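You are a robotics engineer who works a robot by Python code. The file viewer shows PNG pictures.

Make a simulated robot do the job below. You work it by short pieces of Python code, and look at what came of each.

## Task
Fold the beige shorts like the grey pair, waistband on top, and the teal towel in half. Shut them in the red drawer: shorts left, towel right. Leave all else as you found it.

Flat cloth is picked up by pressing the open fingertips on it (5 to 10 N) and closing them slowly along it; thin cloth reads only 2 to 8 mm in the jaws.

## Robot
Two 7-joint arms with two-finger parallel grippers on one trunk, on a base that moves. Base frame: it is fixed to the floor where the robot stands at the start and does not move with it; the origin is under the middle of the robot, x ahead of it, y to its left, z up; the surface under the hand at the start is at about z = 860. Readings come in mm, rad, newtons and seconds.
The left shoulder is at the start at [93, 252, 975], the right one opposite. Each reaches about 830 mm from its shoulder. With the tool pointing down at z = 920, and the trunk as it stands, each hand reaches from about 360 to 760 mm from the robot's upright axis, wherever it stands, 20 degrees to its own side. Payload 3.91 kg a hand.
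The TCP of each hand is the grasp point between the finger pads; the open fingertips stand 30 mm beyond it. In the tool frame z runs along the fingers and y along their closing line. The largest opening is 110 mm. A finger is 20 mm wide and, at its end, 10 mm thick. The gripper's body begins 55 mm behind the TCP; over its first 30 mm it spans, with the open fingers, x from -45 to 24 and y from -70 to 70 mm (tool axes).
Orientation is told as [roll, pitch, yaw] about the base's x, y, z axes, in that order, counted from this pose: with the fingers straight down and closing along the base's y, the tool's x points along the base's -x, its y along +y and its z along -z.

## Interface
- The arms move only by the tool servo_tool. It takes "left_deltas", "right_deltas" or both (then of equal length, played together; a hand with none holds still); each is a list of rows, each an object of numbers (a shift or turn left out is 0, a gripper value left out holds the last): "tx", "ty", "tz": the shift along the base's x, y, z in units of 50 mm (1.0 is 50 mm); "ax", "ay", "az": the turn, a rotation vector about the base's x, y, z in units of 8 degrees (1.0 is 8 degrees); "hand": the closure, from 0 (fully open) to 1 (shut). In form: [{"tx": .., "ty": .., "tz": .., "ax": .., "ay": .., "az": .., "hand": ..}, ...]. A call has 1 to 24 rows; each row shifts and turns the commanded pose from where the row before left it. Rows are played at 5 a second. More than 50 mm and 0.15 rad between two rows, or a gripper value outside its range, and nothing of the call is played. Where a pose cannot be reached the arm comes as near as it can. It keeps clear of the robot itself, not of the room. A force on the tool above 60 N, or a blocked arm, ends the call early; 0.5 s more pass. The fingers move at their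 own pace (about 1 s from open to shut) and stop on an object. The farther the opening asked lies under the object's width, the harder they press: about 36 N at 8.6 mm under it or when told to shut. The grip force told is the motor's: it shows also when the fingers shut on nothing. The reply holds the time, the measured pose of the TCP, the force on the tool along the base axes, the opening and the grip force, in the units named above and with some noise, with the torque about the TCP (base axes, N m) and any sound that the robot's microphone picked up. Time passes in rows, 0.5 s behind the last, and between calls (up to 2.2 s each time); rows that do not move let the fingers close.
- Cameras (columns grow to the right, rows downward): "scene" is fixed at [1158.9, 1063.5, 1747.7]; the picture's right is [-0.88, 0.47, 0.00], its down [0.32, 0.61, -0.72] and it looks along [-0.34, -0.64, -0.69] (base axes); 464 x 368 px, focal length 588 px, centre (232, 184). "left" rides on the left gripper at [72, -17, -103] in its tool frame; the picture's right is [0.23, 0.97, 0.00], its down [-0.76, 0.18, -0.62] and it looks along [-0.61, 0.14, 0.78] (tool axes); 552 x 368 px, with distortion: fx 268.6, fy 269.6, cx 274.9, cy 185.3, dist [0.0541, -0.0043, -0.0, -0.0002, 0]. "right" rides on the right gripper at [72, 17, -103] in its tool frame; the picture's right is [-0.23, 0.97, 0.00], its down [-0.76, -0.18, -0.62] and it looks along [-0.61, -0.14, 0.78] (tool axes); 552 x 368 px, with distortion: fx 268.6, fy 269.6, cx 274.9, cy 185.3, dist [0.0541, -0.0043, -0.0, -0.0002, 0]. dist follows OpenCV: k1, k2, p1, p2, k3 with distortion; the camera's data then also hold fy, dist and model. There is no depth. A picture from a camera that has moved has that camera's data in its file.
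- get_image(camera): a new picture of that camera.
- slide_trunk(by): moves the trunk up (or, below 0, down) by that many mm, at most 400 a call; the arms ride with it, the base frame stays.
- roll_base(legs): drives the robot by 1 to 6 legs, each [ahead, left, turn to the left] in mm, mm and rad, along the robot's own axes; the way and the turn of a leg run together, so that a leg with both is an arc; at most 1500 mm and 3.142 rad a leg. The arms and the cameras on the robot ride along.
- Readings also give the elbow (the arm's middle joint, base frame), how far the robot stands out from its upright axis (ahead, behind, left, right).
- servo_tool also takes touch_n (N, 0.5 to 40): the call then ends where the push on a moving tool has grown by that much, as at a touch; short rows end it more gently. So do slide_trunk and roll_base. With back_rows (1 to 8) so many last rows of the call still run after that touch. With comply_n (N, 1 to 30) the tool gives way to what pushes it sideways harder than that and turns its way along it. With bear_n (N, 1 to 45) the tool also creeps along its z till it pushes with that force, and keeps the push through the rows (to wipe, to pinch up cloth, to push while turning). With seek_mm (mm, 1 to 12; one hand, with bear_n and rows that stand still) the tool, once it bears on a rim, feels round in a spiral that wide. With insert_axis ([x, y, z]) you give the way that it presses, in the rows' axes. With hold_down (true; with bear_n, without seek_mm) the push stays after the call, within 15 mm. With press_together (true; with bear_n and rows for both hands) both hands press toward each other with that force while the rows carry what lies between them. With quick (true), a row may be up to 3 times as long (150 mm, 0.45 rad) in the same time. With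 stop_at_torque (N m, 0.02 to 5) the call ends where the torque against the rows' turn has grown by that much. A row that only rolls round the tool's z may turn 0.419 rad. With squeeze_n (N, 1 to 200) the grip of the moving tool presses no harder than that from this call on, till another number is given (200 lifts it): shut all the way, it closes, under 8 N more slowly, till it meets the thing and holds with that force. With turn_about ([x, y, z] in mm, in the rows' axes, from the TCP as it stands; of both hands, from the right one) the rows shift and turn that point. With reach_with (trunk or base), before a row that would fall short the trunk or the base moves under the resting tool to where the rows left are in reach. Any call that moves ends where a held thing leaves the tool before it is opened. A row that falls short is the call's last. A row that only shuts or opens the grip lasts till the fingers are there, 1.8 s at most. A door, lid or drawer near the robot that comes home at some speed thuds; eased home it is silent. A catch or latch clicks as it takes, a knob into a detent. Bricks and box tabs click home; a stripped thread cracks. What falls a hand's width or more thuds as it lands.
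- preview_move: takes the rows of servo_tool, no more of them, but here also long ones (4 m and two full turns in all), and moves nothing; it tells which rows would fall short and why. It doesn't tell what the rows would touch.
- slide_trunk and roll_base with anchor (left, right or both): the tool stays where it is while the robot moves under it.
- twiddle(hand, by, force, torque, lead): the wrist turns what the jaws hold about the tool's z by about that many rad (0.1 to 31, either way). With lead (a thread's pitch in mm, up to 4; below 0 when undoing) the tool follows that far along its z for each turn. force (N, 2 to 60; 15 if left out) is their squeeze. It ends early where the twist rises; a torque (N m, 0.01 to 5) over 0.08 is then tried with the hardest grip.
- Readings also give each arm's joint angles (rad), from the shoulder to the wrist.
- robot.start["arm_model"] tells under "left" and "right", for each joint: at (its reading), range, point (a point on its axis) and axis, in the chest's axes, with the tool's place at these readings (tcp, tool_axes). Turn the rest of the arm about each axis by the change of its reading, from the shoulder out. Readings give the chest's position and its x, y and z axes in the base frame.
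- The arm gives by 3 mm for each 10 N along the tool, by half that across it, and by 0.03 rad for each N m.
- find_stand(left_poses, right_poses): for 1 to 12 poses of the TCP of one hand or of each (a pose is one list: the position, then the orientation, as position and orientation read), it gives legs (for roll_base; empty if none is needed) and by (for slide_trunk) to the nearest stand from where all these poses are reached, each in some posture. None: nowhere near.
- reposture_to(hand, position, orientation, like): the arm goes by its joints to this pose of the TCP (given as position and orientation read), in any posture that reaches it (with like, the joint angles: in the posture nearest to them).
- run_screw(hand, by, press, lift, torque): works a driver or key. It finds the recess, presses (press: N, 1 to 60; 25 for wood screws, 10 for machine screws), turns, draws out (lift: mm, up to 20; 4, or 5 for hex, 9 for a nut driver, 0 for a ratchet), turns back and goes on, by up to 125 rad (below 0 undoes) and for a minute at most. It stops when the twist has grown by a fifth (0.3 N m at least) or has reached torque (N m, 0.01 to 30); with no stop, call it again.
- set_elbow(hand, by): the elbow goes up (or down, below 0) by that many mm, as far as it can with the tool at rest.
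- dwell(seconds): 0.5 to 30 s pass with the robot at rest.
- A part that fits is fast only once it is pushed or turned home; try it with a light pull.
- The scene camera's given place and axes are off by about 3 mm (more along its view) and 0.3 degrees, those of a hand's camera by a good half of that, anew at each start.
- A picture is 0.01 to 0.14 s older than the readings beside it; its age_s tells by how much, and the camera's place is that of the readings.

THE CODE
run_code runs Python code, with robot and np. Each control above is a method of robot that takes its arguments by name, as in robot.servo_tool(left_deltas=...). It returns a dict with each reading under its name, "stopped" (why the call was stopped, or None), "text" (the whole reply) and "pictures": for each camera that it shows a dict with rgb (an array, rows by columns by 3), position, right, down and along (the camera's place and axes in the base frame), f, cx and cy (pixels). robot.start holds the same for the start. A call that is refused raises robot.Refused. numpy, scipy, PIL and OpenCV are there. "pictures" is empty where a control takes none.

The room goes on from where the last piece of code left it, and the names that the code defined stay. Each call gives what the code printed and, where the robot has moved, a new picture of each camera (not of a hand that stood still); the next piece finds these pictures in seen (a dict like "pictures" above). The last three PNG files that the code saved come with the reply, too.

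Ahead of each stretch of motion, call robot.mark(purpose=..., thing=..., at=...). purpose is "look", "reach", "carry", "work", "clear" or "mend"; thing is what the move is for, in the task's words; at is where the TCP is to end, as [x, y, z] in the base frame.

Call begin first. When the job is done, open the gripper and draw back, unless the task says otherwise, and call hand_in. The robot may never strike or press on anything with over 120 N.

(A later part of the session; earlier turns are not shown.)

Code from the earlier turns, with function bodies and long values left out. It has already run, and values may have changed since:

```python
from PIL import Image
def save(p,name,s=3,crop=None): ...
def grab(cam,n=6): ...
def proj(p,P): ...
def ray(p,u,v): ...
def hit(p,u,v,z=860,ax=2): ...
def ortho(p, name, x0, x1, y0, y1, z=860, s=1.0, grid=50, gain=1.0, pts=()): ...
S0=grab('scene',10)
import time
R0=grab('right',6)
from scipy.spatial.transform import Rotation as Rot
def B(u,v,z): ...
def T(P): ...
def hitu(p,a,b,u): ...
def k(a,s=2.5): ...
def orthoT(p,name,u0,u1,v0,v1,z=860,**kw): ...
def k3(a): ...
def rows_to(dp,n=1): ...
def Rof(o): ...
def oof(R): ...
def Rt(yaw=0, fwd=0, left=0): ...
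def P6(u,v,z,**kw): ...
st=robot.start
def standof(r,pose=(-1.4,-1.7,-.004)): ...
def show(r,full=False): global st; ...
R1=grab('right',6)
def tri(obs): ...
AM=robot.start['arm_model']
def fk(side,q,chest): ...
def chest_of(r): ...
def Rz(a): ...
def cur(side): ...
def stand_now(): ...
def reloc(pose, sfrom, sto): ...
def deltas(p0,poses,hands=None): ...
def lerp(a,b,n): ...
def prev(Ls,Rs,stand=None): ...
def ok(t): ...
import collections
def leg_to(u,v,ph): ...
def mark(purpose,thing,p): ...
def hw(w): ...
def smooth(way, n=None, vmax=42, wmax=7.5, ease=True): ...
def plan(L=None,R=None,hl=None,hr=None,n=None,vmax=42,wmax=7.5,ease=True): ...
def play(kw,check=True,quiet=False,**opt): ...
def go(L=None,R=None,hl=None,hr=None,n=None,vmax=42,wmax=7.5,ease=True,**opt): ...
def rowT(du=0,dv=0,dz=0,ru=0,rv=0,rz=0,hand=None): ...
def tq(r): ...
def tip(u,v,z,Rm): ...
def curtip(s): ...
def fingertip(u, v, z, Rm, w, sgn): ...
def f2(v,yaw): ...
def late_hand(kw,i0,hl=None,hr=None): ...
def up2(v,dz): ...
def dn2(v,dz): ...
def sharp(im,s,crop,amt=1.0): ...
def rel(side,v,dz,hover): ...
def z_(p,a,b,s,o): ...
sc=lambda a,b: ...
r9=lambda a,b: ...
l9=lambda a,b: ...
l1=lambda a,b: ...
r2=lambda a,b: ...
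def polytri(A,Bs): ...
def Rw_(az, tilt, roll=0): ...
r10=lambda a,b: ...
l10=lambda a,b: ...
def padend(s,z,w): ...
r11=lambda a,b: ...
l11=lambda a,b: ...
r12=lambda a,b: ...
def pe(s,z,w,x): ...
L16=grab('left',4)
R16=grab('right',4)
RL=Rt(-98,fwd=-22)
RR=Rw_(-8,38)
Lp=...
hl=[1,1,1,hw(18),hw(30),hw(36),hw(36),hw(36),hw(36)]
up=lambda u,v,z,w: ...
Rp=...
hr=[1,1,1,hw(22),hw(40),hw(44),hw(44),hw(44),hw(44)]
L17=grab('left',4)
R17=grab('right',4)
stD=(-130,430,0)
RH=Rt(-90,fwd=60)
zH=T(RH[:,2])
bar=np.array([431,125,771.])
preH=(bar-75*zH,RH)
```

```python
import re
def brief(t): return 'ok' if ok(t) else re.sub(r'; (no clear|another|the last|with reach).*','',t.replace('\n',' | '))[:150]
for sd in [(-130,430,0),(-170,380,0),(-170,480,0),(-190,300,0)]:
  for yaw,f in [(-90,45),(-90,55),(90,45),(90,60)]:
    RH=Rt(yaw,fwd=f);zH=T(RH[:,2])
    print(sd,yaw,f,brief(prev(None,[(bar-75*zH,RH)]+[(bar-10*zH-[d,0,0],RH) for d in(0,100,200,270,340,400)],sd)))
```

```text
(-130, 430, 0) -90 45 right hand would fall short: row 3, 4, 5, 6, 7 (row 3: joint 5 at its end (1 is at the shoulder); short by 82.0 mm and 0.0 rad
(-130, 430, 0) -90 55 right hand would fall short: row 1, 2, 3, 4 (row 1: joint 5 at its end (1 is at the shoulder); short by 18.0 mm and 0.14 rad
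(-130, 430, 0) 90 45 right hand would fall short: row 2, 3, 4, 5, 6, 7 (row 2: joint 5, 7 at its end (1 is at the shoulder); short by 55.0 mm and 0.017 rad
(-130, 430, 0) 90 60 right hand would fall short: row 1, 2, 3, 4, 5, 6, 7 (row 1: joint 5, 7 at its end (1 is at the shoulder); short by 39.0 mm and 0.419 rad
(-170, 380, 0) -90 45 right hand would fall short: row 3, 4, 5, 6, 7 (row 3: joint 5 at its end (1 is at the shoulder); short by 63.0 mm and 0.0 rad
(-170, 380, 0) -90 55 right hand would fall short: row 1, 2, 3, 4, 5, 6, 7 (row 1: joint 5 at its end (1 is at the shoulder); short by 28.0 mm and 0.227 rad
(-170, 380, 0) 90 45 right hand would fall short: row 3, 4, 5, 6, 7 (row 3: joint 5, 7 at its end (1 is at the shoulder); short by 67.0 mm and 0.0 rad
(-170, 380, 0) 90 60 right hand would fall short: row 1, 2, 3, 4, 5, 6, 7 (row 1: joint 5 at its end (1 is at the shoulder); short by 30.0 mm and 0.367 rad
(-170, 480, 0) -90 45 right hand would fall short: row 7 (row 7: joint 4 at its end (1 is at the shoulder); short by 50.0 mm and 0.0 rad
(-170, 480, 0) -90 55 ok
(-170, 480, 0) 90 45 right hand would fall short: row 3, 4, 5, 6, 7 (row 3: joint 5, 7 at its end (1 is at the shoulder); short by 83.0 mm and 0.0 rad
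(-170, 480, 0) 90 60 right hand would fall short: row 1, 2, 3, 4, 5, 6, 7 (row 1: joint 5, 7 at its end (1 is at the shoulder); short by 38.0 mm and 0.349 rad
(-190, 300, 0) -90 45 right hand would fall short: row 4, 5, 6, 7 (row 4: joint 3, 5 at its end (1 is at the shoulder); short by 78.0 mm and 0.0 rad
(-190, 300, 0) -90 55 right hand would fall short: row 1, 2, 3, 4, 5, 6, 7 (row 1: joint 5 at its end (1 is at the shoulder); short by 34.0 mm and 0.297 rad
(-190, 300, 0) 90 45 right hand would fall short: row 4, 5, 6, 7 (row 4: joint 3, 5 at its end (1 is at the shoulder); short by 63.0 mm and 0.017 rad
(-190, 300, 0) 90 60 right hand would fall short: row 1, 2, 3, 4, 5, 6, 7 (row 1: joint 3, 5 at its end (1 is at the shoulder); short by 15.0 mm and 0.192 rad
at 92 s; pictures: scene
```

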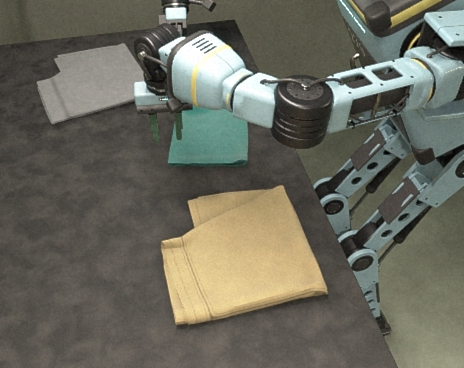

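```python
def RHf(f,s): 
    Rm=Rt(-90,fwd=f);return Rot.from_rotvec(np.radians(s)*Rm[:,1]).as_matrix()@Rm
for sd in [(-170,480,0),(-170,520,0),(-150,500,0),(-190,480,0),(-170,450,0)]:
  for f,s in [(50,0),(55,0),(55,15),(55,-15)]:
    RH=RHf(f,s);zH=T(RH[:,2])
    c=reloc(cur('right'),stand_now(),sd)
    P=lerp(c,(bar-75*zH,RH),10)+[(bar-10*zH-[d,0,0],RH) for d in range(0,391,30)]
    print(sd,f,s,zH.round(2).tolist(),brief(prev(None,P,sd)))
```

```text
(-170, 480, 0) 50 0 [0.77, -0.0, -0.64] ok
(-170, 480, 0) 55 0 [0.82, 0.0, -0.57] ok
(-170, 480, 0) 55 15 [0.79, 0.26, -0.55] ok
(-170, 480, 0) 55 -15 [0.79, -0.26, -0.55] right hand would fall short: row 8, 9, 10, 11, 12, 13, 14, 15, 16, 17, 18, 19, 20, 21, 22, 23, 24 (row 8: joint 5 at its end (1 is at the shoulder); s
(-170, 520, 0) 50 0 [0.77, -0.0, -0.64] ok
(-170, 520, 0) 55 0 [0.82, 0.0, -0.57] ok
(-170, 520, 0) 55 15 [0.79, 0.26, -0.55] ok
(-170, 520, 0) 55 -15 [0.79, -0.26, -0.55] right hand would fall short: row 9, 10, 11, 12, 13, 14, 15, 16, 17, 18, 19, 20, 21, 22, 23, 24 (row 9: joint 5 at its end (1 is at the shoulder); shor
(-150, 500, 0) 50 0 [0.77, -0.0, -0.64] ok
(-150, 500, 0) 55 0 [0.82, 0.0, -0.57] ok
(-150, 500, 0) 55 15 [0.79, 0.26, -0.55] ok
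(-150, 500, 0) 55 -15 [0.79, -0.26, -0.55] right hand would fall short: row 8, 9, 10, 11, 12, 13, 14, 15, 16, 17, 18, 19, 20, 21, 22, 23, 24 (row 8: joint 5 at its end (1 is at the shoulder); s
(-190, 480, 0) 50 0 [0.77, -0.0, -0.64] ok
(-190, 480, 0) 55 0 [0.82, 0.0, -0.57] ok
(-190, 480, 0) 55 15 [0.79, 0.26, -0.55] ok
(-190, 480, 0) 55 -15 [0.79, -0.26, -0.55] right hand would fall short: row 8, 9, 10, 11, 12, 13, 14, 15, 16, 17, 18, 19, 20, 21, 22, 23, 24 (row 8: joint 5 at its end (1 is at the shoulder); s
(-170, 450, 0) 50 0 [0.77, -0.0, -0.64] right hand would fall short: row 11, 12, 13, 14, 15, 16, 17, 18, 19, 20, 21, 22, 23, 24 (row 11: joint 5 at its end (1 is at the shoulder); short by 5
(-170, 450, 0) 55 0 [0.82, 0.0, -0.57] right hand would fall short: row 10, 11, 12, 13, 14, 15, 16 (row 10: joint 5 at its end (1 is at the shoulder); short by 11.0 mm and 0.087 rad
(-170, 450, 0) 55 15 [0.79, 0.26, -0.55] ok
(-170, 450, 0) 55 -15 [0.79, -0.26, -0.55] right hand would fall short: row 8, 9, 10, 11, 12, 13, 14, 15, 16, 17, 18, 19, 20, 21, 22, 23, 24 (row 8: joint 5 at its end (1 is at the shoulder); s
at 92 s; pictures: scene
```

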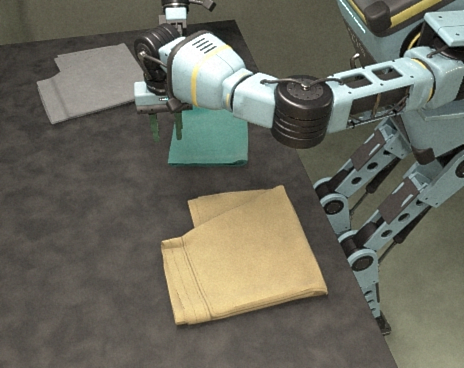

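```python
print([T(hit(S0,463,b,0)) for b in (100,200,367)])
stD=(-150,510,0);RH=RHf(55,10);zH=T(RH[:,2])
mark('reach','red drawer',bar-10*zH)
r=robot.roll_base(legs=[leg_to(*stD)]);show(r)
if not r['stopped']:
    go(R=[(bar-85*zH,RH)],hr=hw(44))
    R18=grab('right',4);save(R18,'r.png',2.5)
    S18=grab('scene',4);orthoT(S18,'o.png',460,900,0,820,z=870,s=1.6)
```

```text
[array([-832.4, -794.5,    0. ]), array([-479.7, -145.9,   -0. ]), array([-101.5,  549.6,    0. ])]
t 94.8 base [-152.5  507.8] 0.1 chest z 1148.5
  left [437.6 620.9 984.9] zdir [0.0, -0.01, -1.0] ydir [1.0, -0.08, 0.0] F [-0.1  0.2  0.1] w 36.0 g 0.1 q [2.084, 0.361, -1.545, 1.288, 1.607, -1.621, -0.723]
  right [368.2 333.4 971.8] zdir [0.08, 0.61, -0.79] ydir [0.11, 0.78, 0.61] F [-0.3  0.6  0.6] w 43.5 g 0.1 q [1.681, 0.899, -1.152, 1.799, -1.375, 1.206, -2.201]
t 98.0 base [-152.8  508.1] 0.1 chest z 1148.7
  left [437.  621.5 985.2] zdir [0.0, -0.01, -1.0] ydir [1.0, -0.08, 0.0] F [-0.   0.1  0. ] w 36.0 g 0.0 q [2.084, 0.361, -1.545, 1.288, 1.607, -1.621, -0.723]
  right [361.5 111.  819.7] zdir [0.8, 0.17, -0.57] ydir [0.58, -0.0, 0.82] F [-0.6  1.   1. ] w 43.5 g 0.0 q [0.768, 1.318, -0.82, 1.953, -2.864, 0.426, -0.408]
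  > right joints allow a turn about the tool's z of: [5.411, -2.443]
at 98 s; pictures: scene, right, left, r.png, o.png
```

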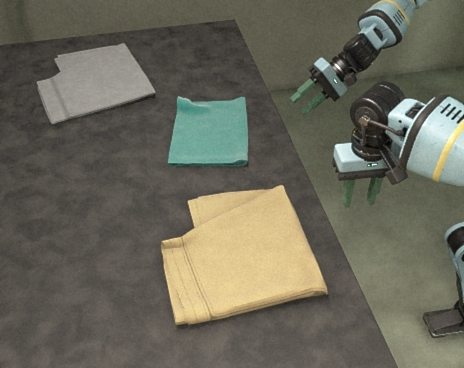

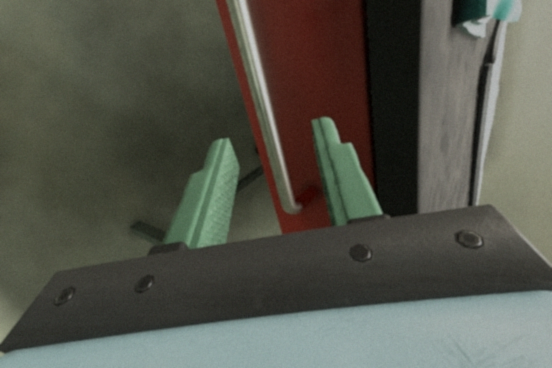

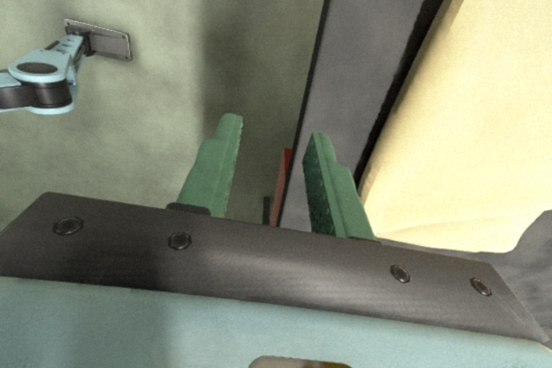

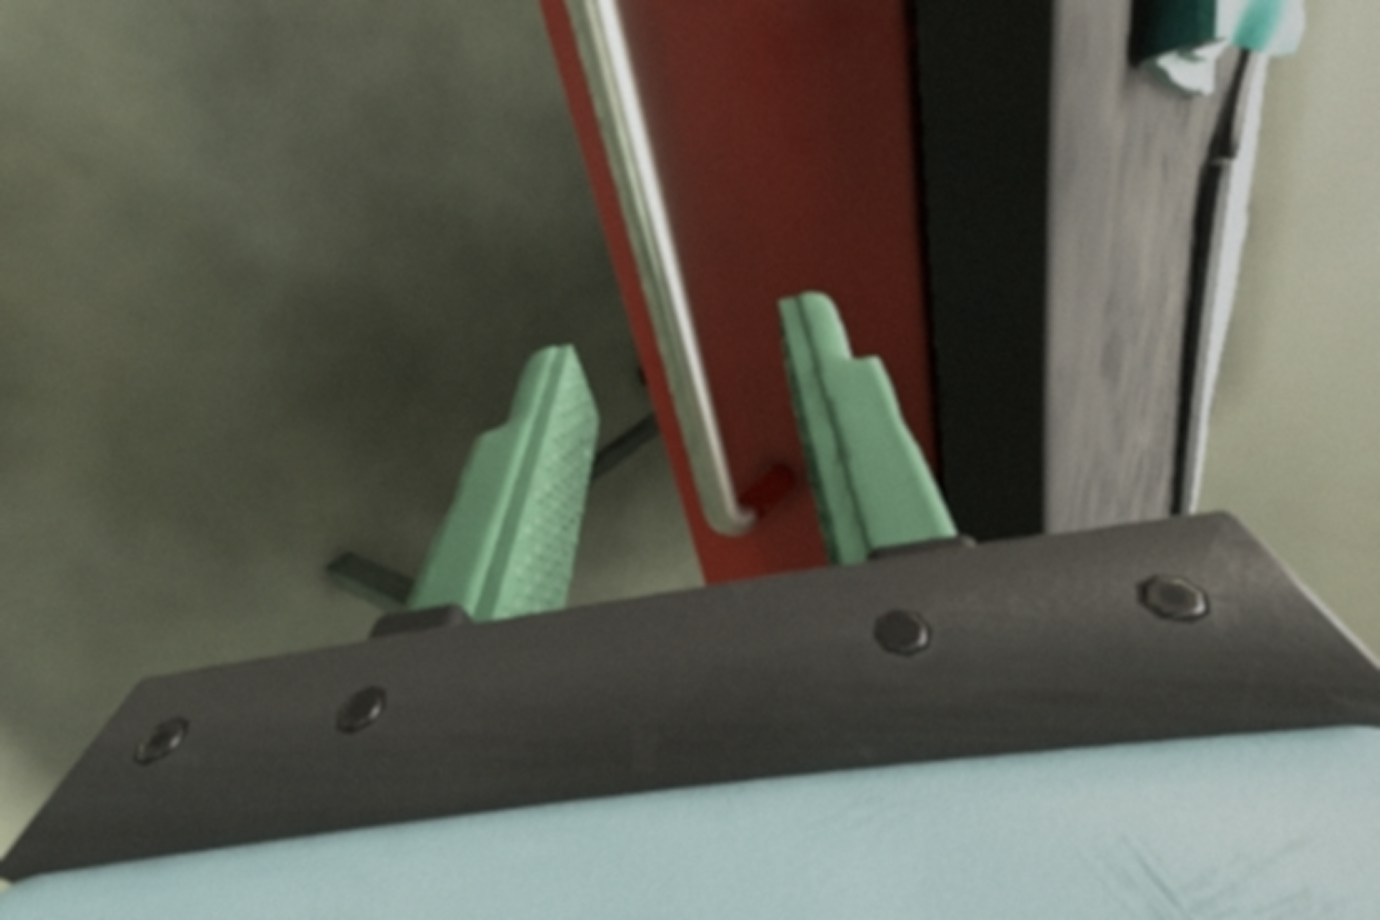

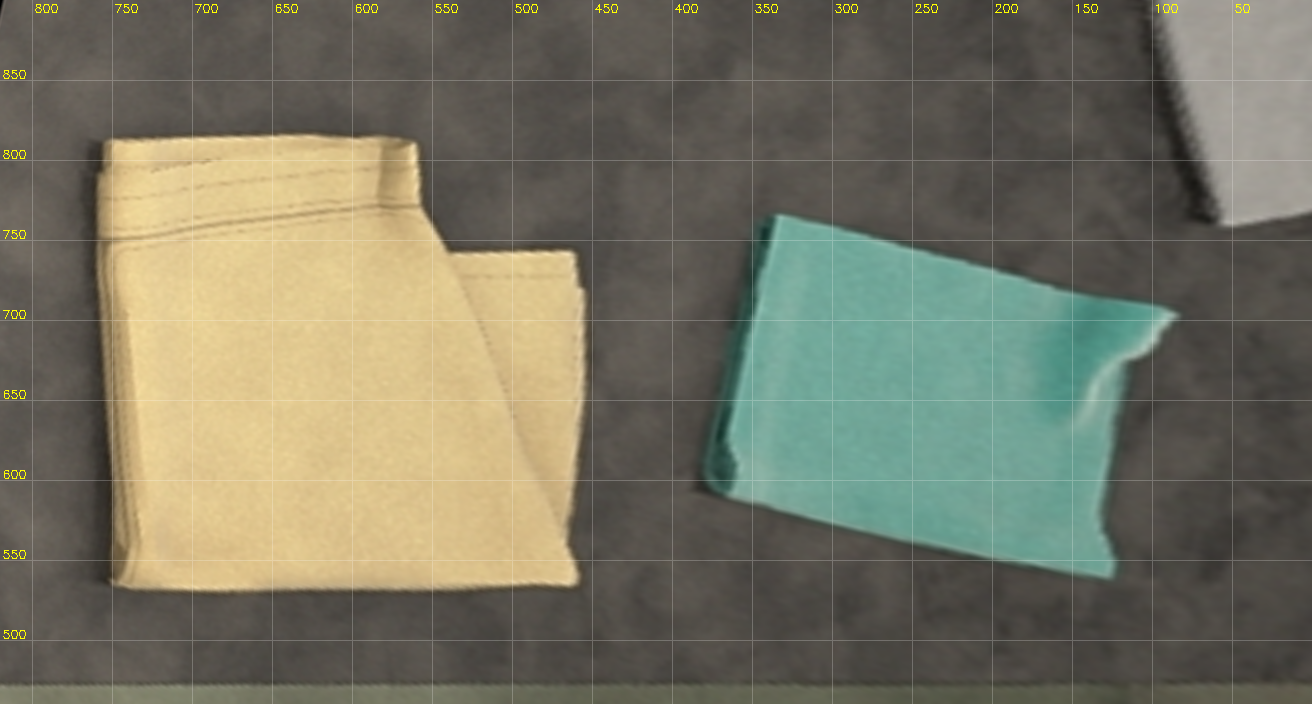

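```python
A=[];b=[]
for p,a,c in [(R18,592,0),(R18,650,240),(R18,705,440),(R1,1010,115),(R0,1100,232)]:
    d=T(ray(p,k(a),k(c)));o=T(p['position']);n=np.array([d[2],-d[0]]);n/=np.linalg.norm(n);A.append(n);b.append(n@o[[0,2]])
sol=np.linalg.lstsq(np.array(A),np.array(b),rcond=None)[0];print(sol,np.array(A)@sol-b)
print(tri([(R18,k(728),k(518)),(R1,k(849),k(118)),(R0,k(942),k(240))]),tri([(R18,k(782),k(478)),(R1,k(829),k(190)),(R0,k(905),k(335))]))
bar=np.array([sol[0],123,sol[1]])
P=[(bar-d*zH,RH) for d in(60,35,12)]+[(bar-12*zH-[d,0,0],RH) for d in range(30,400,30)]
print(prev(None,P))
```

```text
[436.2 754.5] [-0.6 -0.9  1.1 -1.1  1.5]
(array([433.9,  35. , 765.8]), [5.2, 1.9, 3.4]) (array([469.1,  30.6, 766.7]), [4.7, 2.0, 2.7])
every row is in reach
at 98 s; pictures: scene
```

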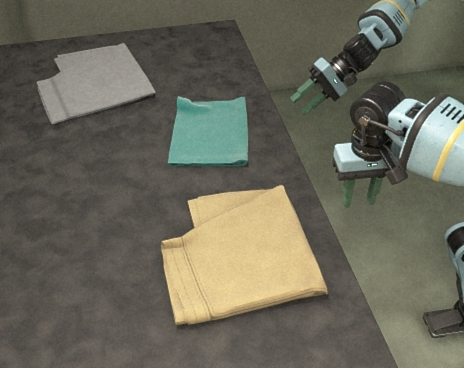

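```python
print('table edge',hitu(R18,k(1048),k(200),468),hitu(R18,k(918),k(200),468),'foot',hitu(R18,k(782),k(478),471),'bend',hitu(R18,k(728),k(518),434))
bar=np.array([432,123,760.])
go(R=[(bar-45*zH,RH)],vmax=25)
R19=grab('right',4);save(R19,'r.png',2.5)
```

```text
table edge [468.  122.3 856.1] [468.  126.2 824.4] foot [471.   24.3 760.7] bend [434.   28.9 760.1]
t 99.2 base [-152.8  508.1] 0.1 chest z 1148.5
  left [436.9 621.3 985.6] zdir [0.0, -0.01, -1.0] ydir [1.0, -0.08, 0.0] F [-0.2 -0.1  0.2] w 36.0 g 0.0 q [2.086, 0.361, -1.545, 1.29, 1.607, -1.621, -0.723]
  right [396.5 116.3 786. ] zdir [0.81, 0.17, -0.56] ydir [0.57, 0.0, 0.82] F [-1.   0.5  1.3] w 43.5 g 0.1 q [0.726, 1.114, -0.693, 1.777, -2.698, 0.424, -0.733]
  > right joints allow a turn about the tool's z of: [5.585, -2.443]
at 99 s; pictures: scene, right, r.png
```

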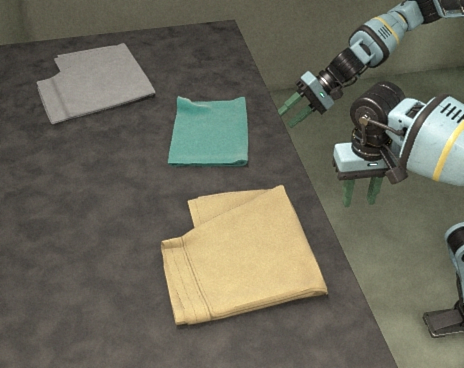

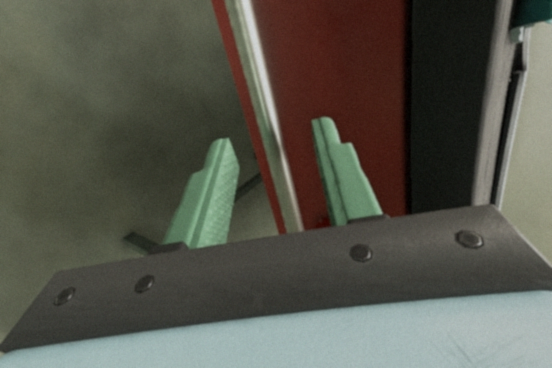

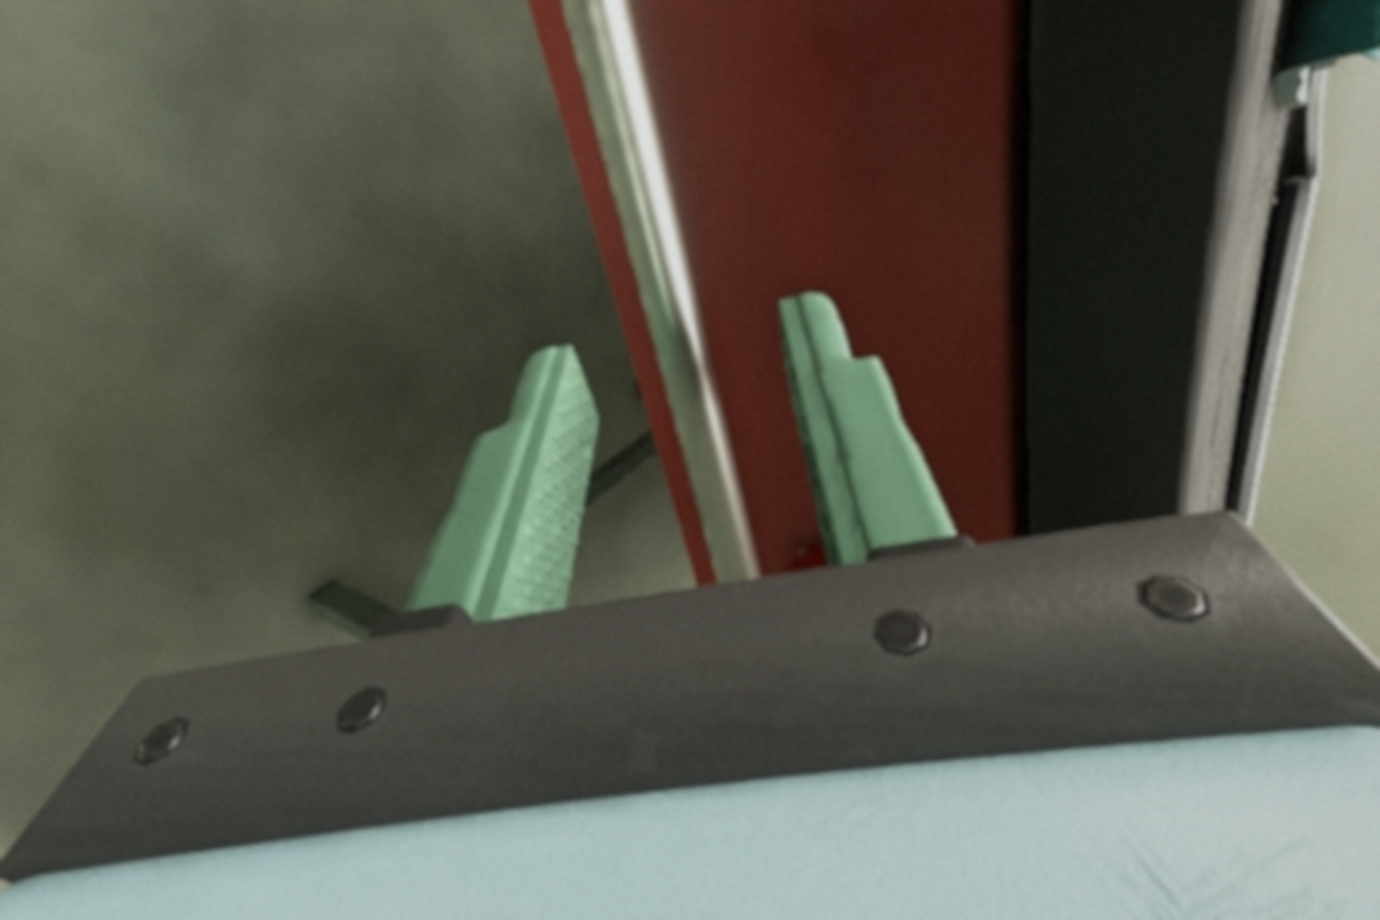

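```python
for a,c in [(598,0),(680,340),(728,560)]: print(hitu(R19,k(a),k(c),431))
print('edge',hitu(R19,k(1212),k(230),468),hitu(R19,k(1028),k(230),468),tri([(R18,k(782),k(478)),(R19,k(808),k(555))]))
zb=np.mean([hitu(R19,k(a),k(c),431)[2] for a,c in [(598,0),(680,340),(728,560)]])
bar=np.array([431,123,zb])
r=go(R=[(bar-14*zH,RH)],vmax=20,touch_n=8,quiet=True)
if not r['stopped']:
    r=robot.servo_tool(right_deltas=[rowT(hand=1)]);show(r);tq(r)
```

```text
[431.  189.  758.5]
[431.  119.6 758.7]
[431.   51.  756.8]
edge [468.  126.8 857.1] [468.  129.8 827.2] (array([478.3,  18.3, 754.1]), [1.2, 1.2])
t 101.7 base [-152.8  508. ] 0.1 chest z 1148.7
  left [437.  621.5 985. ] zdir [0.0, -0.01, -1.0] ydir [1.0, -0.08, 0.0] F [-0.2 -0.1  0.2] w 36.0 g 0.1 q [2.084, 0.361, -1.545, 1.288, 1.607, -1.621, -0.723]
  right [421.1 119.4 768.5] zdir [0.81, 0.18, -0.56] ydir [0.57, 0.01, 0.82] F [ 2.8 -0.4  5.5] w 11.6 g 36.1 q [0.789, 1.021, -0.719, 1.656, -2.639, 0.405, -0.857]
  > right joints allow a turn about the tool's z of: [5.411, -2.443]
torque {'left': [0.01, -0.03, -0.01], 'right': [-0.3, 0.04, -0.04]}
at 102 s; pictures: scene, right
```

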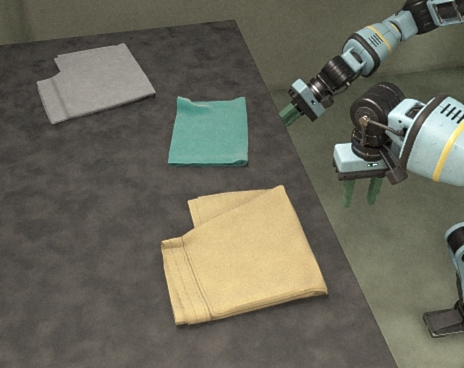

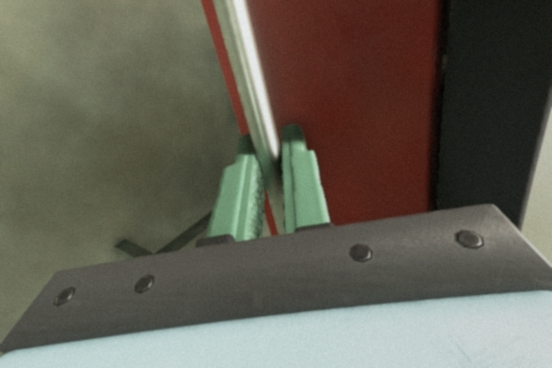

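```python
mark('work','red drawer',(121,119,769))
rows=[rowT(du=-d) for d in (5,10,16,22,22,22,22,22,22,22,22,18,15)]
r=robot.servo_tool(right_deltas=rows,comply_n=8);show(r);tq(r)
```

```text
t 104.7 base [-152.9  508.1] 0.1 chest z 1148.9
  left [437.1 622.1 985. ] zdir [0.0, -0.01, -1.0] ydir [1.0, -0.08, 0.0] F [-0.3  0.  -0.1] w 36.0 g 0.2 q [2.086, 0.361, -1.545, 1.288, 1.607, -1.621, -0.723]
  right [182.8 122.  768.9] zdir [0.81, 0.18, -0.56] ydir [0.57, 0.01, 0.82] F [6.  6.3 5. ] w 11.6 g 36.1 q [-0.466, 0.86, 0.216, 2.231, -2.889, 0.323, -0.941]
  > right joints allow a turn about the tool's z of: [3.665, -1.92]
torque {'left': [-0.01, -0.04, 0.0], 'right': [-0.37, -0.15, -0.1]}
at 105 s; pictures: scene, right
```

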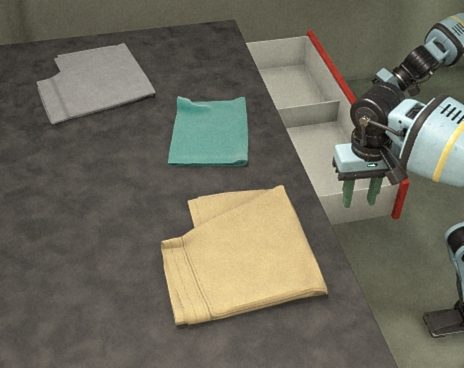

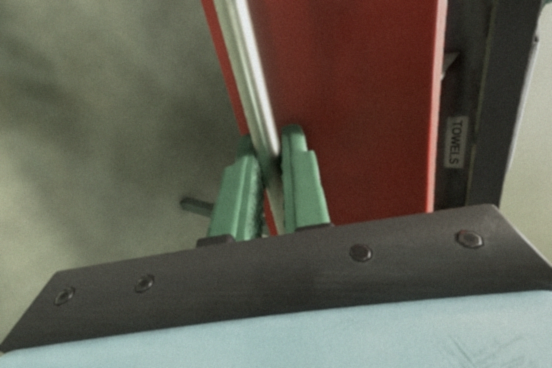

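```python
rows=[rowT(du=-10)]*16
print(robot.preview_move(right_deltas=rows)['text'])
print(st['text'])
save(grab('scene',4),'s.png',5,(220,10,440,240))
```

```text
every row is in reach
clock: 104.7
left_position: [584.1, 486.7, 985.0]
left_orientation: [0.002, -0.007, -1.913]
left_ft_force: [-0.3, 0.1, -0.1]
left_wrist_torque: [-0.02, -0.04, 0.0]
left_width: 36.0
left_finger_force: 0.2
left_joint angles: [2.086, 0.361, -1.545, 1.288, 1.607, -1.621, -0.723]
left_elbow: [442.2, 761.0, 1157.0]
right_position: [208.3, 70.2, 768.9]
right_orientation: [0.976, 0.089, -1.681]
right_ft_force: [7.4, 4.5, 5.0]
right_wrist_torque: [-0.4, -0.05, -0.1]
right_width: 11.6
right_finger_force: 36.1
right_joint angles: [-0.466, 0.86, 0.216, 2.231, -2.889, 0.323, -0.941]
right_elbow: [-236.0, 62.9, 988.9]
right joints allow a turn about the tool's z of: [3.665, -1.92]
trunk travel left (down, up): [-403.0, 111.0]
robot x, y, heading: [-15.3, 530.4, -0.262]
stands out: [650.0, 290.0, 410.0, 580.0]
chest position: [26.6, 520.1, 1148.9]
chest axes: [[0.8641, -0.2325, -0.4464], [0.2595, 0.9657, -0.0007], [0.4313, -0.1153, 0.8948]]
at 105 s; pictures: scene, s.png
```

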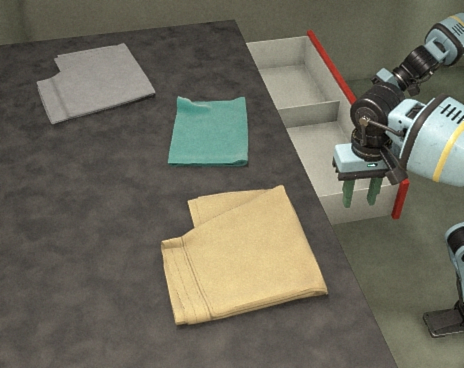

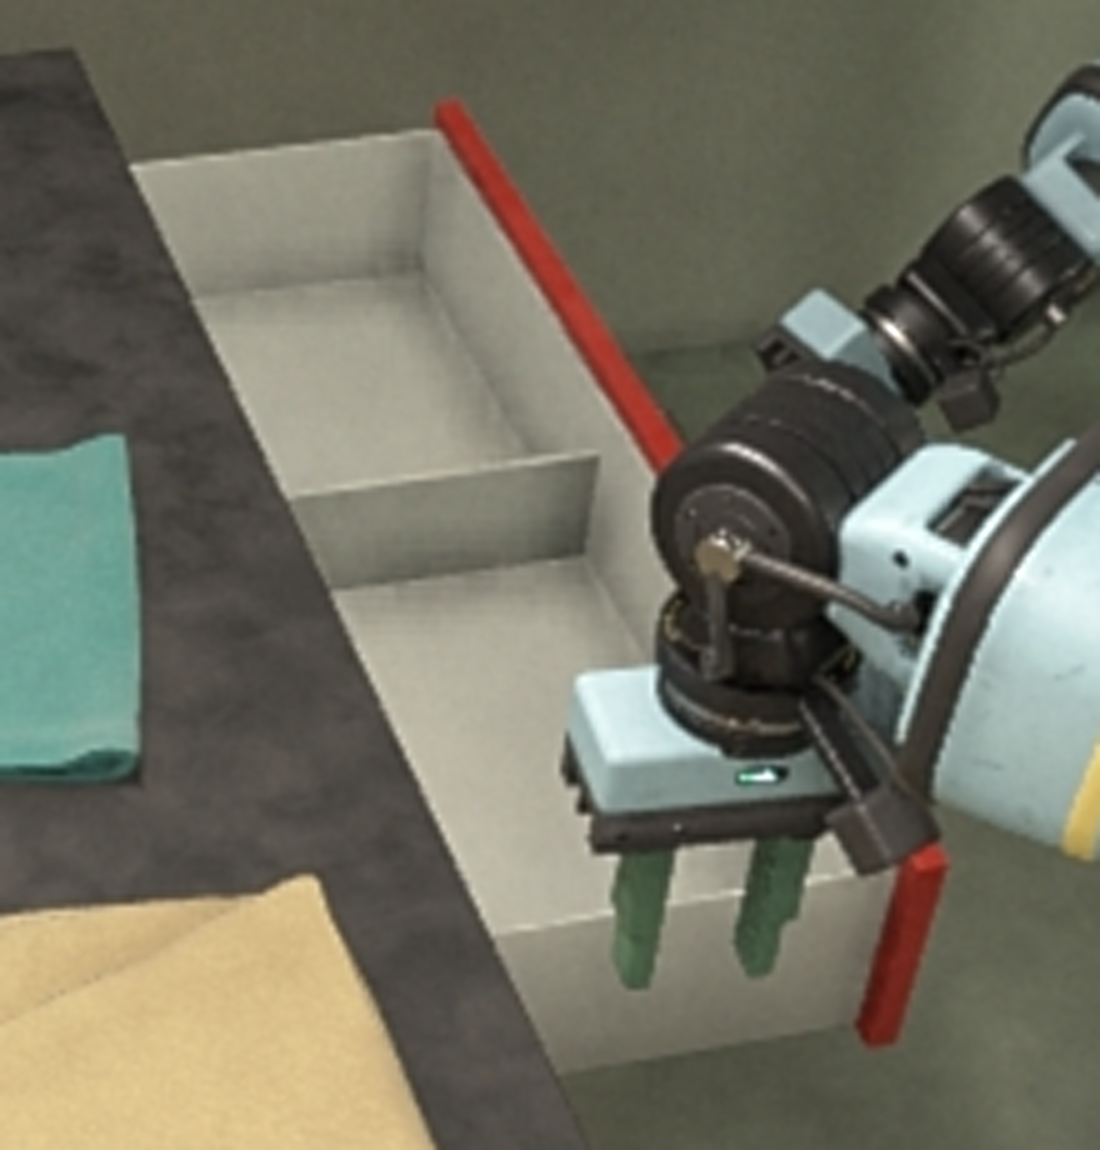

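```python
rows=[rowT(du=-10,dv=.12)]*16
r=robot.servo_tool(right_deltas=rows,comply_n=8,touch_n=12);show(r);tq(r)
S20=grab('scene',4);save(S20,'s.png',4,(220,10,464,260))
```

```text
t 111.5 base [-152.8  508.1] 0.1 chest z 1148.8
  left [437.3 621.9 984.8] zdir [0.0, -0.01, -1.0] ydir [1.0, -0.08, 0.0] F [ 0.  -0.1 -0.2] w 36.0 g 0.1 q [2.086, 0.361, -1.545, 1.288, 1.607, -1.621, -0.723]
  right [ 25.  123.3 769.4] zdir [0.81, 0.18, -0.56] ydir [0.56, 0.01, 0.83] F [8.1 2.8 8.5] w 11.6 g 36.2 q [-0.995, 0.592, 0.372, 2.306, -2.887, -0.066, -1.175]
  > right joints allow a turn about the tool's z of: [5.236, -1.745]
torque {'left': [0.01, 0.0, 0.0], 'right': [-0.19, -0.03, 0.16]}
at 111 s; pictures: scene, right, s.png
```

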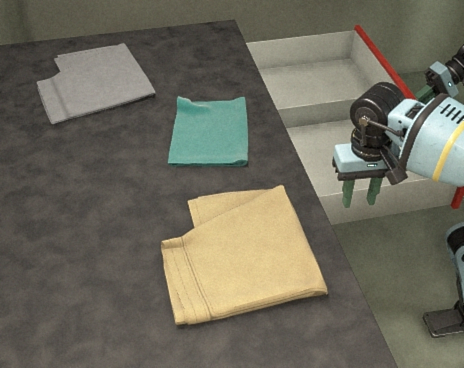

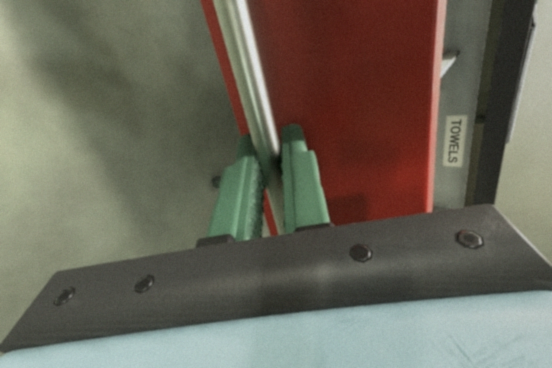

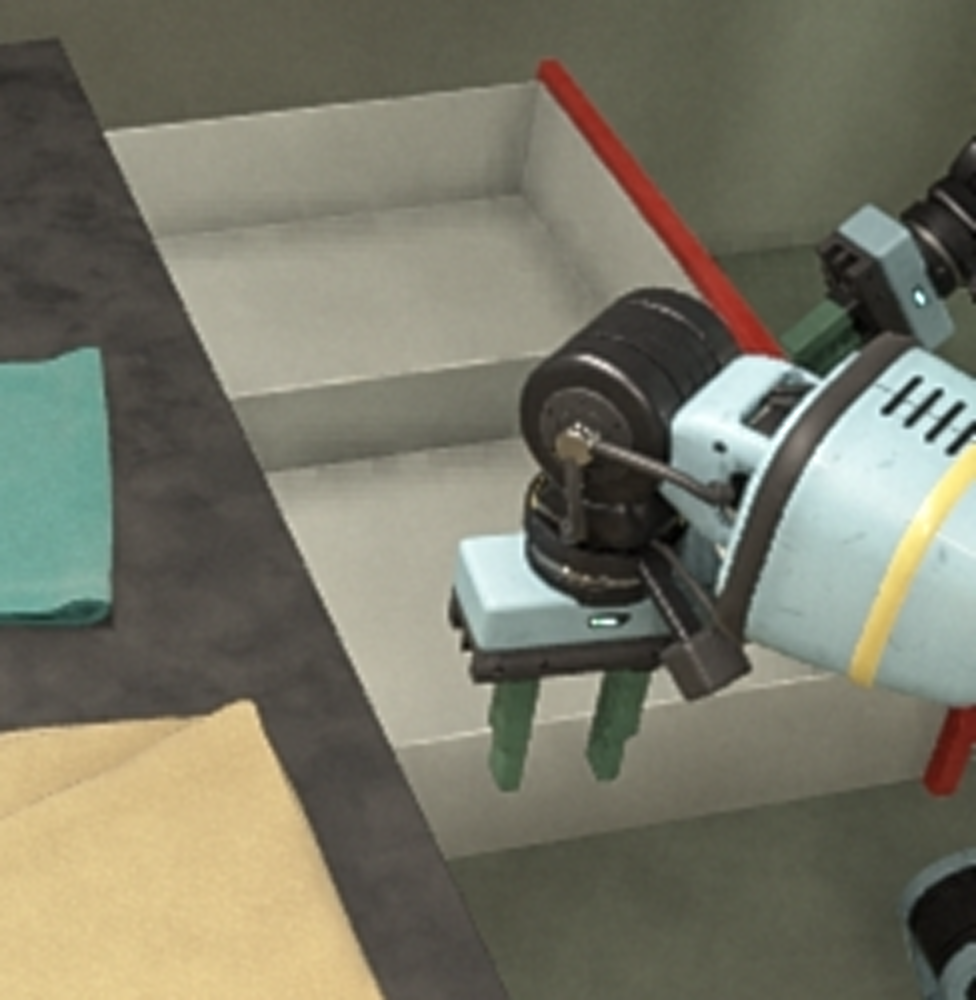

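```python
s20=lambda a,b:z_(S20,a,b,4,(220,10));s19=lambda a,b:z_(S20,a,b,5,(220,10))
for uf in (88,93,98):
    print(uf,'floor corner',hitu(*s20(523,192),uf),'wall top',hitu(*s20(537,82),uf),'front top R',hitu(*s20(540,65),uf))
    print('   divider top',hitu(*s19(598,456),uf+158),'div bottom',hitu(*s19(586,555),uf+158),'floor corner',hitu(*s19(422,270),uf+158),'front top L',hitu(*s19(903,868),uf+158),'front bottom L',hitu(*s19(862,1042),uf+158))
print('left wall top',[T(hit(*s20(a,b),812)) for a,b in[(400,746),(830,678)]],'right wall top',[T(hit(*s20(a,b),812)) for a,b in[(108,132),(530,82)]])
print('left wall bottom',[T(hit(*s20(a,b),712)) for a,b in[(448,858),(920,782)]])
```

```text
88 floor corner [  88.  -237.2  705.1] wall top [  88.  -243.6  802.2] front top R [  88.  -243.1  817.5]
   divider top [246.   63.8 767. ] div bottom [246.   68.1 699.9] floor corner [ 246.  -243.2  700.4] front top L [246.  454.2 808.2] front bottom L [246.  459.5 695.7]
93 floor corner [  93.  -226.8  712. ] wall top [  93.  -233.2  808.5] front top R [  93.  -232.7  823.7]
   divider top [251.   74.4 775.2] div bottom [251.   78.7 708.7] floor corner [ 251.  -230.   709.2] front top L [251.  461.5 816.1] front bottom L [251.  466.7 704.6]
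98 floor corner [  98.  -216.4  718.9] wall top [  98.  -222.8  814.8] front top R [  98.  -222.2  829.8]
   divider top [256.   85.  783.5] div bottom [256.   89.2 717.5] floor corner [ 256.  -216.8  717.9] front top L [256.  468.8 823.9] front bottom L [256.  474.  713.4]
left wall top [array([443.2, 457.1, 812. ]), array([181.7, 458.7, 812. ])] right wall top [array([ 445.2, -227.8,  812. ]), array([ 101.2, -228.6,  812. ])]
left wall bottom [array([403.4, 459.9, 712. ]), array([ 99.5, 463.8, 712. ])]
at 111 s; pictures: none, as the robot has not moved
```

```python
stE=(-50,610,0);stF=(-190,272,0);sn=stand_now()
p,Rm=cur('right');zH=T(Rm[:,2])
RG=Rt(-90,fwd=9)
hovL=reloc(tip(542,718,925,RG),stE,sn);hovR=reloc(tip(542,505,920,RG),stE,sn)
Rw=[(p-34*zH,Rm),(p-34*zH+[0,10,90],Rt(-90,fwd=48)),([130,230,935],Rt(-90,fwd=28)),hovR]
kw=plan(L=[hovL],R=Rw);print(len(kw['right_deltas']),brief(robot.preview_move(**{a:b[:24] for a,b in kw.items()})['text']))
def seq(v,dz):
    a=[reloc(x,stE,sn) for x in [tip(546,v,869+dz,RG),tip(560,v,1000+dz,Rt(-90,fwd=10)),tip(545,v,1160+dz,Rt(-90,fwd=15))]]
    v2=v-338
    b=[reloc(x,stF,sn) for x in [tip(415,v2,1040+dz,Rt(-90,fwd=12)),tip(425,v2,970+dz,Rt(-90,fwd=12)),tip(310,v2,850+dz,Rt(-90,fwd=14)),tip(200,v2,728+dz,Rt(-90,fwd=15))]]
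    return a+b
print(brief(prev([hovL]+seq(718,0),Rw+seq(505,-5))) if False else '')
print(brief(prev([cur('left')]*3+[hovL]+seq(718,0),Rw+seq(505,-5))))
```

```text
19 right hand would fall short: row 2, 3, 4, 5, 6, 7, 8, 9, 10, 11, 12, 13, 14, 15, 16, 17, 18, 19 (row 2: joint 1, 5 at its end (1 is at the shoulder); 

right hand would fall short: row 2, 3, 4, 5, 6, 7, 8, 9, 10, 11 (row 2: joint 1, 5 at its end (1 is at the shoulder); short by 80.0 mm and 0.192 rad
at 111 s; pictures: scene
```

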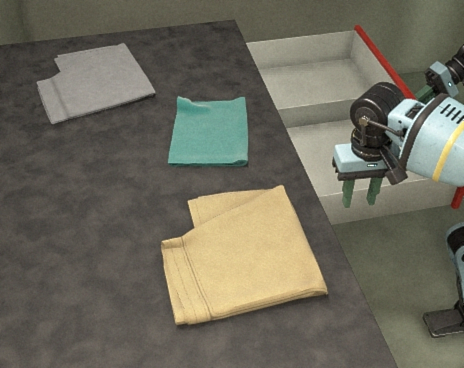

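```python
rng=np.random.default_rng(0)
def clear_drawer(P):
    for q,Rm in P:
        Zt,Y=T(Rm[:,2]),T(Rm[:,1])
        for a,b in [(30,-30),(30,30),(0,-32),(0,32),(-55,-70),(-55,70),(-85,70),(-85,-70)]:
            x=q+a*Zt+b*Y
            if x[0]>62 and x[2]<845: return False
            if x[0]>18 and abs(x[2]-760)<18 and x[1]>10: return False
    return True
good=[];t0=time.time();tried=0
while time.time()-t0<60 and len(good)<25:
    w0=(p-32*zH,Rm)
    w1=(np.array([rng.uniform(-50,10),rng.uniform(40,130),rng.uniform(790,870)]),Rt(rng.uniform(-100,-70),fwd=rng.uniform(15,50),left=rng.uniform(0,30)))
    w2=(np.array([rng.uniform(20,150),rng.uniform(60,230),rng.uniform(880,940)]),Rt(rng.uniform(-100,-70),fwd=rng.uniform(-5,30),left=rng.uniform(0,30)))
    way=[cur('right'),w0,w1,w2,hovR];n=smooth(way)
    if n>24: continue
    P=smooth(way,n)
    if not clear_drawer([x for x in P if np.linalg.norm(x[0]-p)>33]): continue
    tried+=1
    if ok(robot.preview_move(right_deltas=deltas(cur('right'),P))['text']):
        good.append((sum(np.linalg.norm(way[i+1][0]-way[i][0]) for i in range(4)),n,way))
good.sort(key=lambda g:g[0]);print(tried,len(good))
for g in good[:6]: print(round(g[0]),g[1],[(w[0].round().tolist(),T(w[1][:,2]).round(2).tolist()) for w in g[2][2:4]])
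```

```text
416 0
at 111 s; pictures: scene
```

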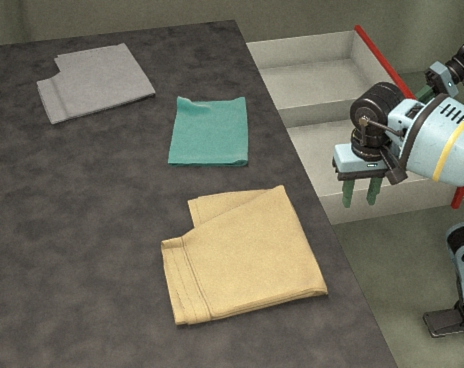

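```python
from scipy.optimize import least_squares
def ik(side,pose,q0,chest=None,wreg=2.):
    chest=chest or chest_of(st);rg=np.array(AM[side]['range']);P=B(*pose[0]);q0=np.array(q0,float)
    def f(q):
        p_,R_,_,_=fk(side,q,chest)
        return np.r_[p_-P,200*Rot.from_matrix(R_@pose[1].T).as_rotvec(),wreg*(q-q0)]
    s=least_squares(f,np.clip(q0,rg[:,0]+.021,rg[:,1]-.021),bounds=(rg[:,0]+.02,rg[:,1]-.02))
    return s.x,np.linalg.norm(s.fun[:6])
q0=np.array(st['right_joint angles'])
q1,e=ik('right',hovR,[2.0,.3,-1.4,1.4,-1.7,1.7,-.6]);print(q1.round(2).tolist(),e)
for t in np.linspace(0,1,11):
    p_,R_,pts,_=fk('right',q0*(1-t)+q1*t,chest_of(st));print(round(t,1),T(p_),T(R_[:,2]).round(2).tolist(),T(pts[3]))
for name,way in dict(back=[(p-32*zH,Rm)],backup=[(p-32*zH,Rm),(p-32*zH+[0,0,40],Rm)],flat=[(p-[32,6,0],Rm),(p-[32,6,-100],Rt(-90,fwd=80))],
   down=[(p-32*zH,Rm),(p-32*zH+[-20,0,30],Rt(-90,fwd=35,left=15))],out=[(p-32*zH,Rm),(p-32*zH+[0,-80,90],Rm)],out2=[(p-32*zH,Rm),(p-32*zH+[0,-150,100],RHf(50,25))]).items():
    w=[cur('right')]+way;print(name,brief(robot.preview_move(right_deltas=deltas(w[0],smooth(w,10)))['text']))
```

```text
[1.93, 0.4, -1.43, 1.46, -1.81, 1.58, -0.53] 0.006943680437969588
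0.0 [ 25.5 123.5 769.7] [0.81, 0.18, -0.56] [-356.3   61.9 1082. ]
0.1 [ 70.7 151.6 723.6] [0.8, 0.18, -0.57] [-333.6   71.4 1004. ]
0.2 [127.  201.3 691.2] [0.77, 0.26, -0.58] [-288.5   81.2  935.4]
0.3 [187.5 265.3 679.1] [0.71, 0.39, -0.59] [-224.7   91.2  882.4]
0.4 [243.2 333.8 687.5] [0.61, 0.53, -0.59] [-147.5  101.3  849.8]
0.5 [288.3 396.  711.3] [0.48, 0.63, -0.61] [-63.6 111.3 840.6]
0.6 [322.5 442.5 743.5] [0.34, 0.66, -0.67] [ 20.1 121.  855.9]
0.7 [350.4 466.9 780. ] [0.21, 0.61, -0.76] [ 96.5 130.3 894.5]
0.8 [377.9 467.  822.2] [0.14, 0.47, -0.87] [159.3 139.  953.3]
0.9 [407.4 444.4 876.3] [0.13, 0.25, -0.96] [ 203.5  147.  1027.9]
1.0 [434.6 404.  949.6] [0.16, 0.0, -0.99] [ 225.3  154.2 1112.2]
back ok
backup right hand would fall short: row 7, 8, 9, 10 (row 7: joint 1, 5 at its end (1 is at the shoulder); short by 8.0 mm and 0.0 rad
flat ok
down right hand would fall short: row 4, 5, 6, 7, 8 (row 4: joint 1, 5 at its end (1 is at the shoulder); short by 10.0 mm and 0.052 rad
out right hand would fall short: row 4, 5, 6, 7, 8, 9, 10 (row 4: joint 1, 5 at its end (1 is at the shoulder); short by 11.0 mm and 0.0 rad
out2 right hand would fall short: row 3, 4, 5, 6, 7, 8, 9, 10 (row 3: joint 1, 5 at its end (1 is at the shoulder); short by 12.0 mm and 0.035 rad
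at 111 s; pictures: scene
```

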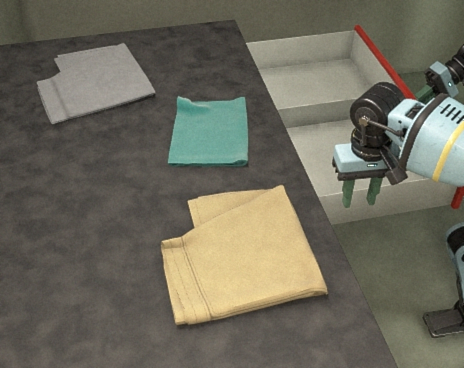

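```python
good=[];t0=time.time();tried=0;why=collections.Counter()
while time.time()-t0<70 and len(good)<25:
    w0=(p-[34,6,-8],RHf(58,10))
    w1=(np.array([rng.uniform(-15,15),rng.uniform(70,125),rng.uniform(860,900)]),RHf(rng.uniform(72,90),rng.uniform(0,25)))
    w2=(np.array([rng.uniform(120,300),rng.uniform(50,220),rng.uniform(920,1000)]),RHf(rng.uniform(45,85),rng.uniform(0,30)))
    way=[cur('right'),w0,w1,w2,hovR];n=smooth(way,wmax=8,vmax=45)
    if n>24: continue
    P=smooth(way,n,wmax=8,vmax=45)
    if not clear_drawer([x for x in P if np.linalg.norm(x[0]-p)>36]): continue
    tried+=1
    t=robot.preview_move(right_deltas=deltas(cur('right'),P))['text']
    if ok(t): good.append((sum(np.linalg.norm(way[i+1][0]-way[i][0]) for i in range(4)),n,way))
    else: why[re.search(r'\(row (\d+): ([^;(]*)',t).groups()]+=1
good.sort(key=lambda g:g[0]);print(tried,len(good),why.most_common(8))
for g in good[:8]: print(round(g[0]),g[1],[(w[0].round().tolist(),T(w[1][:,2]).round(2).tolist()) for w in g[2][2:4]])
```

```text
493 5 [(('3', 'joint 1, 5 at its end '), 230), (('4', 'joint 1, 5 at its end '), 101), (('6', 'joint 1, 5 at its end '), 32), (('7', 'joint 1, 5 at its end '), 30), (('5', 'joint 1, 5 at its end '), 18), (('9', 'joint 4 at its end '), 13), (('8', 'joint 1, 4 at its end '), 10), (('7', 'joint 1, 4 at its end '), 9)]
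661 23 [([10.0, 101.0, 860.0], [0.98, 0.16, -0.08]), ([229.0, 209.0, 932.0], [0.89, 0.44, -0.11])]
675 24 [([11.0, 109.0, 865.0], [0.93, 0.36, -0.0]), ([288.0, 208.0, 945.0], [0.88, 0.41, -0.26])]
694 22 [([6.0, 112.0, 869.0], [0.96, 0.25, -0.1]), ([239.0, 154.0, 944.0], [0.94, 0.28, -0.21])]
711 22 [([15.0, 92.0, 884.0], [0.98, 0.22, -0.02]), ([242.0, 147.0, 947.0], [0.87, 0.41, -0.27])]
716 21 [([-5.0, 119.0, 866.0], [1.0, 0.05, -0.07]), ([170.0, 100.0, 933.0], [0.96, 0.25, -0.09])]
at 111 s; pictures: scene
```

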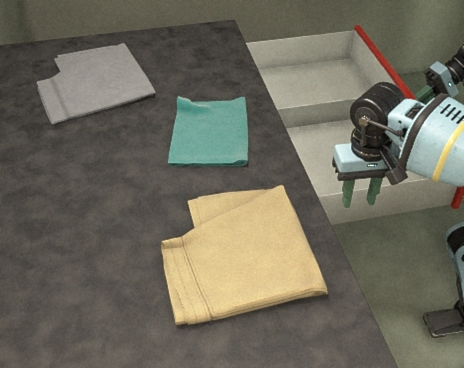

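```python
way=good[0][2];n=good[0][1];P=smooth(way,n,wmax=8,vmax=45)
q=np.array(st['right_joint angles'])
for x in P:
    q,e=ik('right',x,q,wreg=3);_,_,pts,_=fk('right',q,chest_of(st))
    el,wr=T(pts[3]),T(pts[5]);seg=[el+(wr-el)*t for t in np.linspace(0,1,20)]
    dmin=min(np.hypot(max(0,75-s[0]),s[2]-826) for s in seg)
    print(x[0].round(),'el',el.round(),'wr',wr.round(),round(dmin),round(e,1))
```

```text
[  0. 120. 773.] el [-365.   70. 1102.] wr [-156.   86.  875.] 237 0.0
[ -8. 114. 787.] el [-372.   79. 1110.] wr [-174.   81.  874.] 254 0.0
[ -5. 108. 810.] el [-378.   87. 1112.] wr [-180.   76.  875.] 260 0.0
[  1. 103. 836.] el [-382.   95. 1112.] wr [-181.   72.  879.] 262 0.0
[  8. 101. 857.] el [-386.  103. 1104.] wr [-178.   70.  878.] 258 0.0
[ 23. 104. 873.] el [-380.   93. 1107.] wr [-163.   67.  889.] 246 0.0
[ 52. 116. 887.] el [-370.   76. 1101.] wr [-132.   70.  905.] 221 0.0
[ 91. 133. 901.] el [-352.   57. 1081.] wr [-91.  79. 919.] 190 0.0
[134. 155. 913.] el [-324.   36. 1048.] wr [-44.  92. 932.] 159 0.0
[177. 177. 923.] el [-285.   18. 1011.] wr [  2. 106. 942.] 137 0.0
[214. 199. 929.] el [-242.    4.  982.] wr [ 42. 120. 949.] 127 0.0
[241. 217. 933.] el [-205.   -1.  961.] wr [ 71. 136. 963.] 137 0.0
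[265. 234. 936.] el [-161.   -0.  939.] wr [ 98. 160. 988.] 155 0.2
[289. 252. 938.] el [-108.    6.  920.] wr [ 127.  185. 1012.] 154 0.0
[312. 269. 941.] el [-51.  23. 905.] wr [ 157.  210. 1034.] 133 0.0
[333. 287. 943.] el [  3.  48. 897.] wr [ 189.  236. 1056.] 101 0.0
[354. 305. 945.] el [ 51.  75. 899.] wr [ 222.  262. 1075.] 77 0.0
[373. 323. 946.] el [ 92. 104. 907.] wr [ 256.  288. 1092.] 81 0.0
[390. 341. 948.] el [126. 133. 919.] wr [ 290.  314. 1107.] 93 0.0
[405. 359. 949.] el [154. 161. 934.] wr [ 324.  340. 1119.] 108 0.0
[419. 377. 949.] el [176. 190. 951.] wr [ 357.  366. 1129.] 125 0.0
[430. 395. 950.] el [199. 202. 984.] wr [ 389.  391. 1135.] 158 0.0
[435. 404. 950.] el [ 208.  210. 1000.] wr [ 405.  404. 1137.] 174 0.0
at 111 s; pictures: none, as the robot has not moved
```

```python
mark('clear','red drawer',P[12][0])
rows=[rowT(hand=hw(46))]+deltas(cur('right'),P[:13])
r=play(dict(right_deltas=rows));print('elbow',T(st['right_elbow']))
```

```text
t 115.4 base [-152.8  508.1] 0.1 chest z 1149.7
  left [437.2 621.4 984.8] zdir [0.0, -0.01, -1.0] ydir [1.0, -0.08, 0.0] F [-0.1  0.4 -0.1] w 36.0 g 0.1 q [2.082, 0.361, -1.546, 1.288, 1.607, -1.62, -0.723]
  right [260.8 232.7 932.9] zdir [0.88, 0.38, -0.28] ydir [0.29, 0.03, 0.96] F [-1.5  0.9  1.5] w 45.6 g 0.0 q [0.002, 0.688, 0.166, 2.501, -2.51, 0.648, -1.37]
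  > right joints allow a turn about the tool's z of: [2.443, -2.094]
elbow [-177.8   41.   900.1]
at 115 s; pictures: scene, right
```

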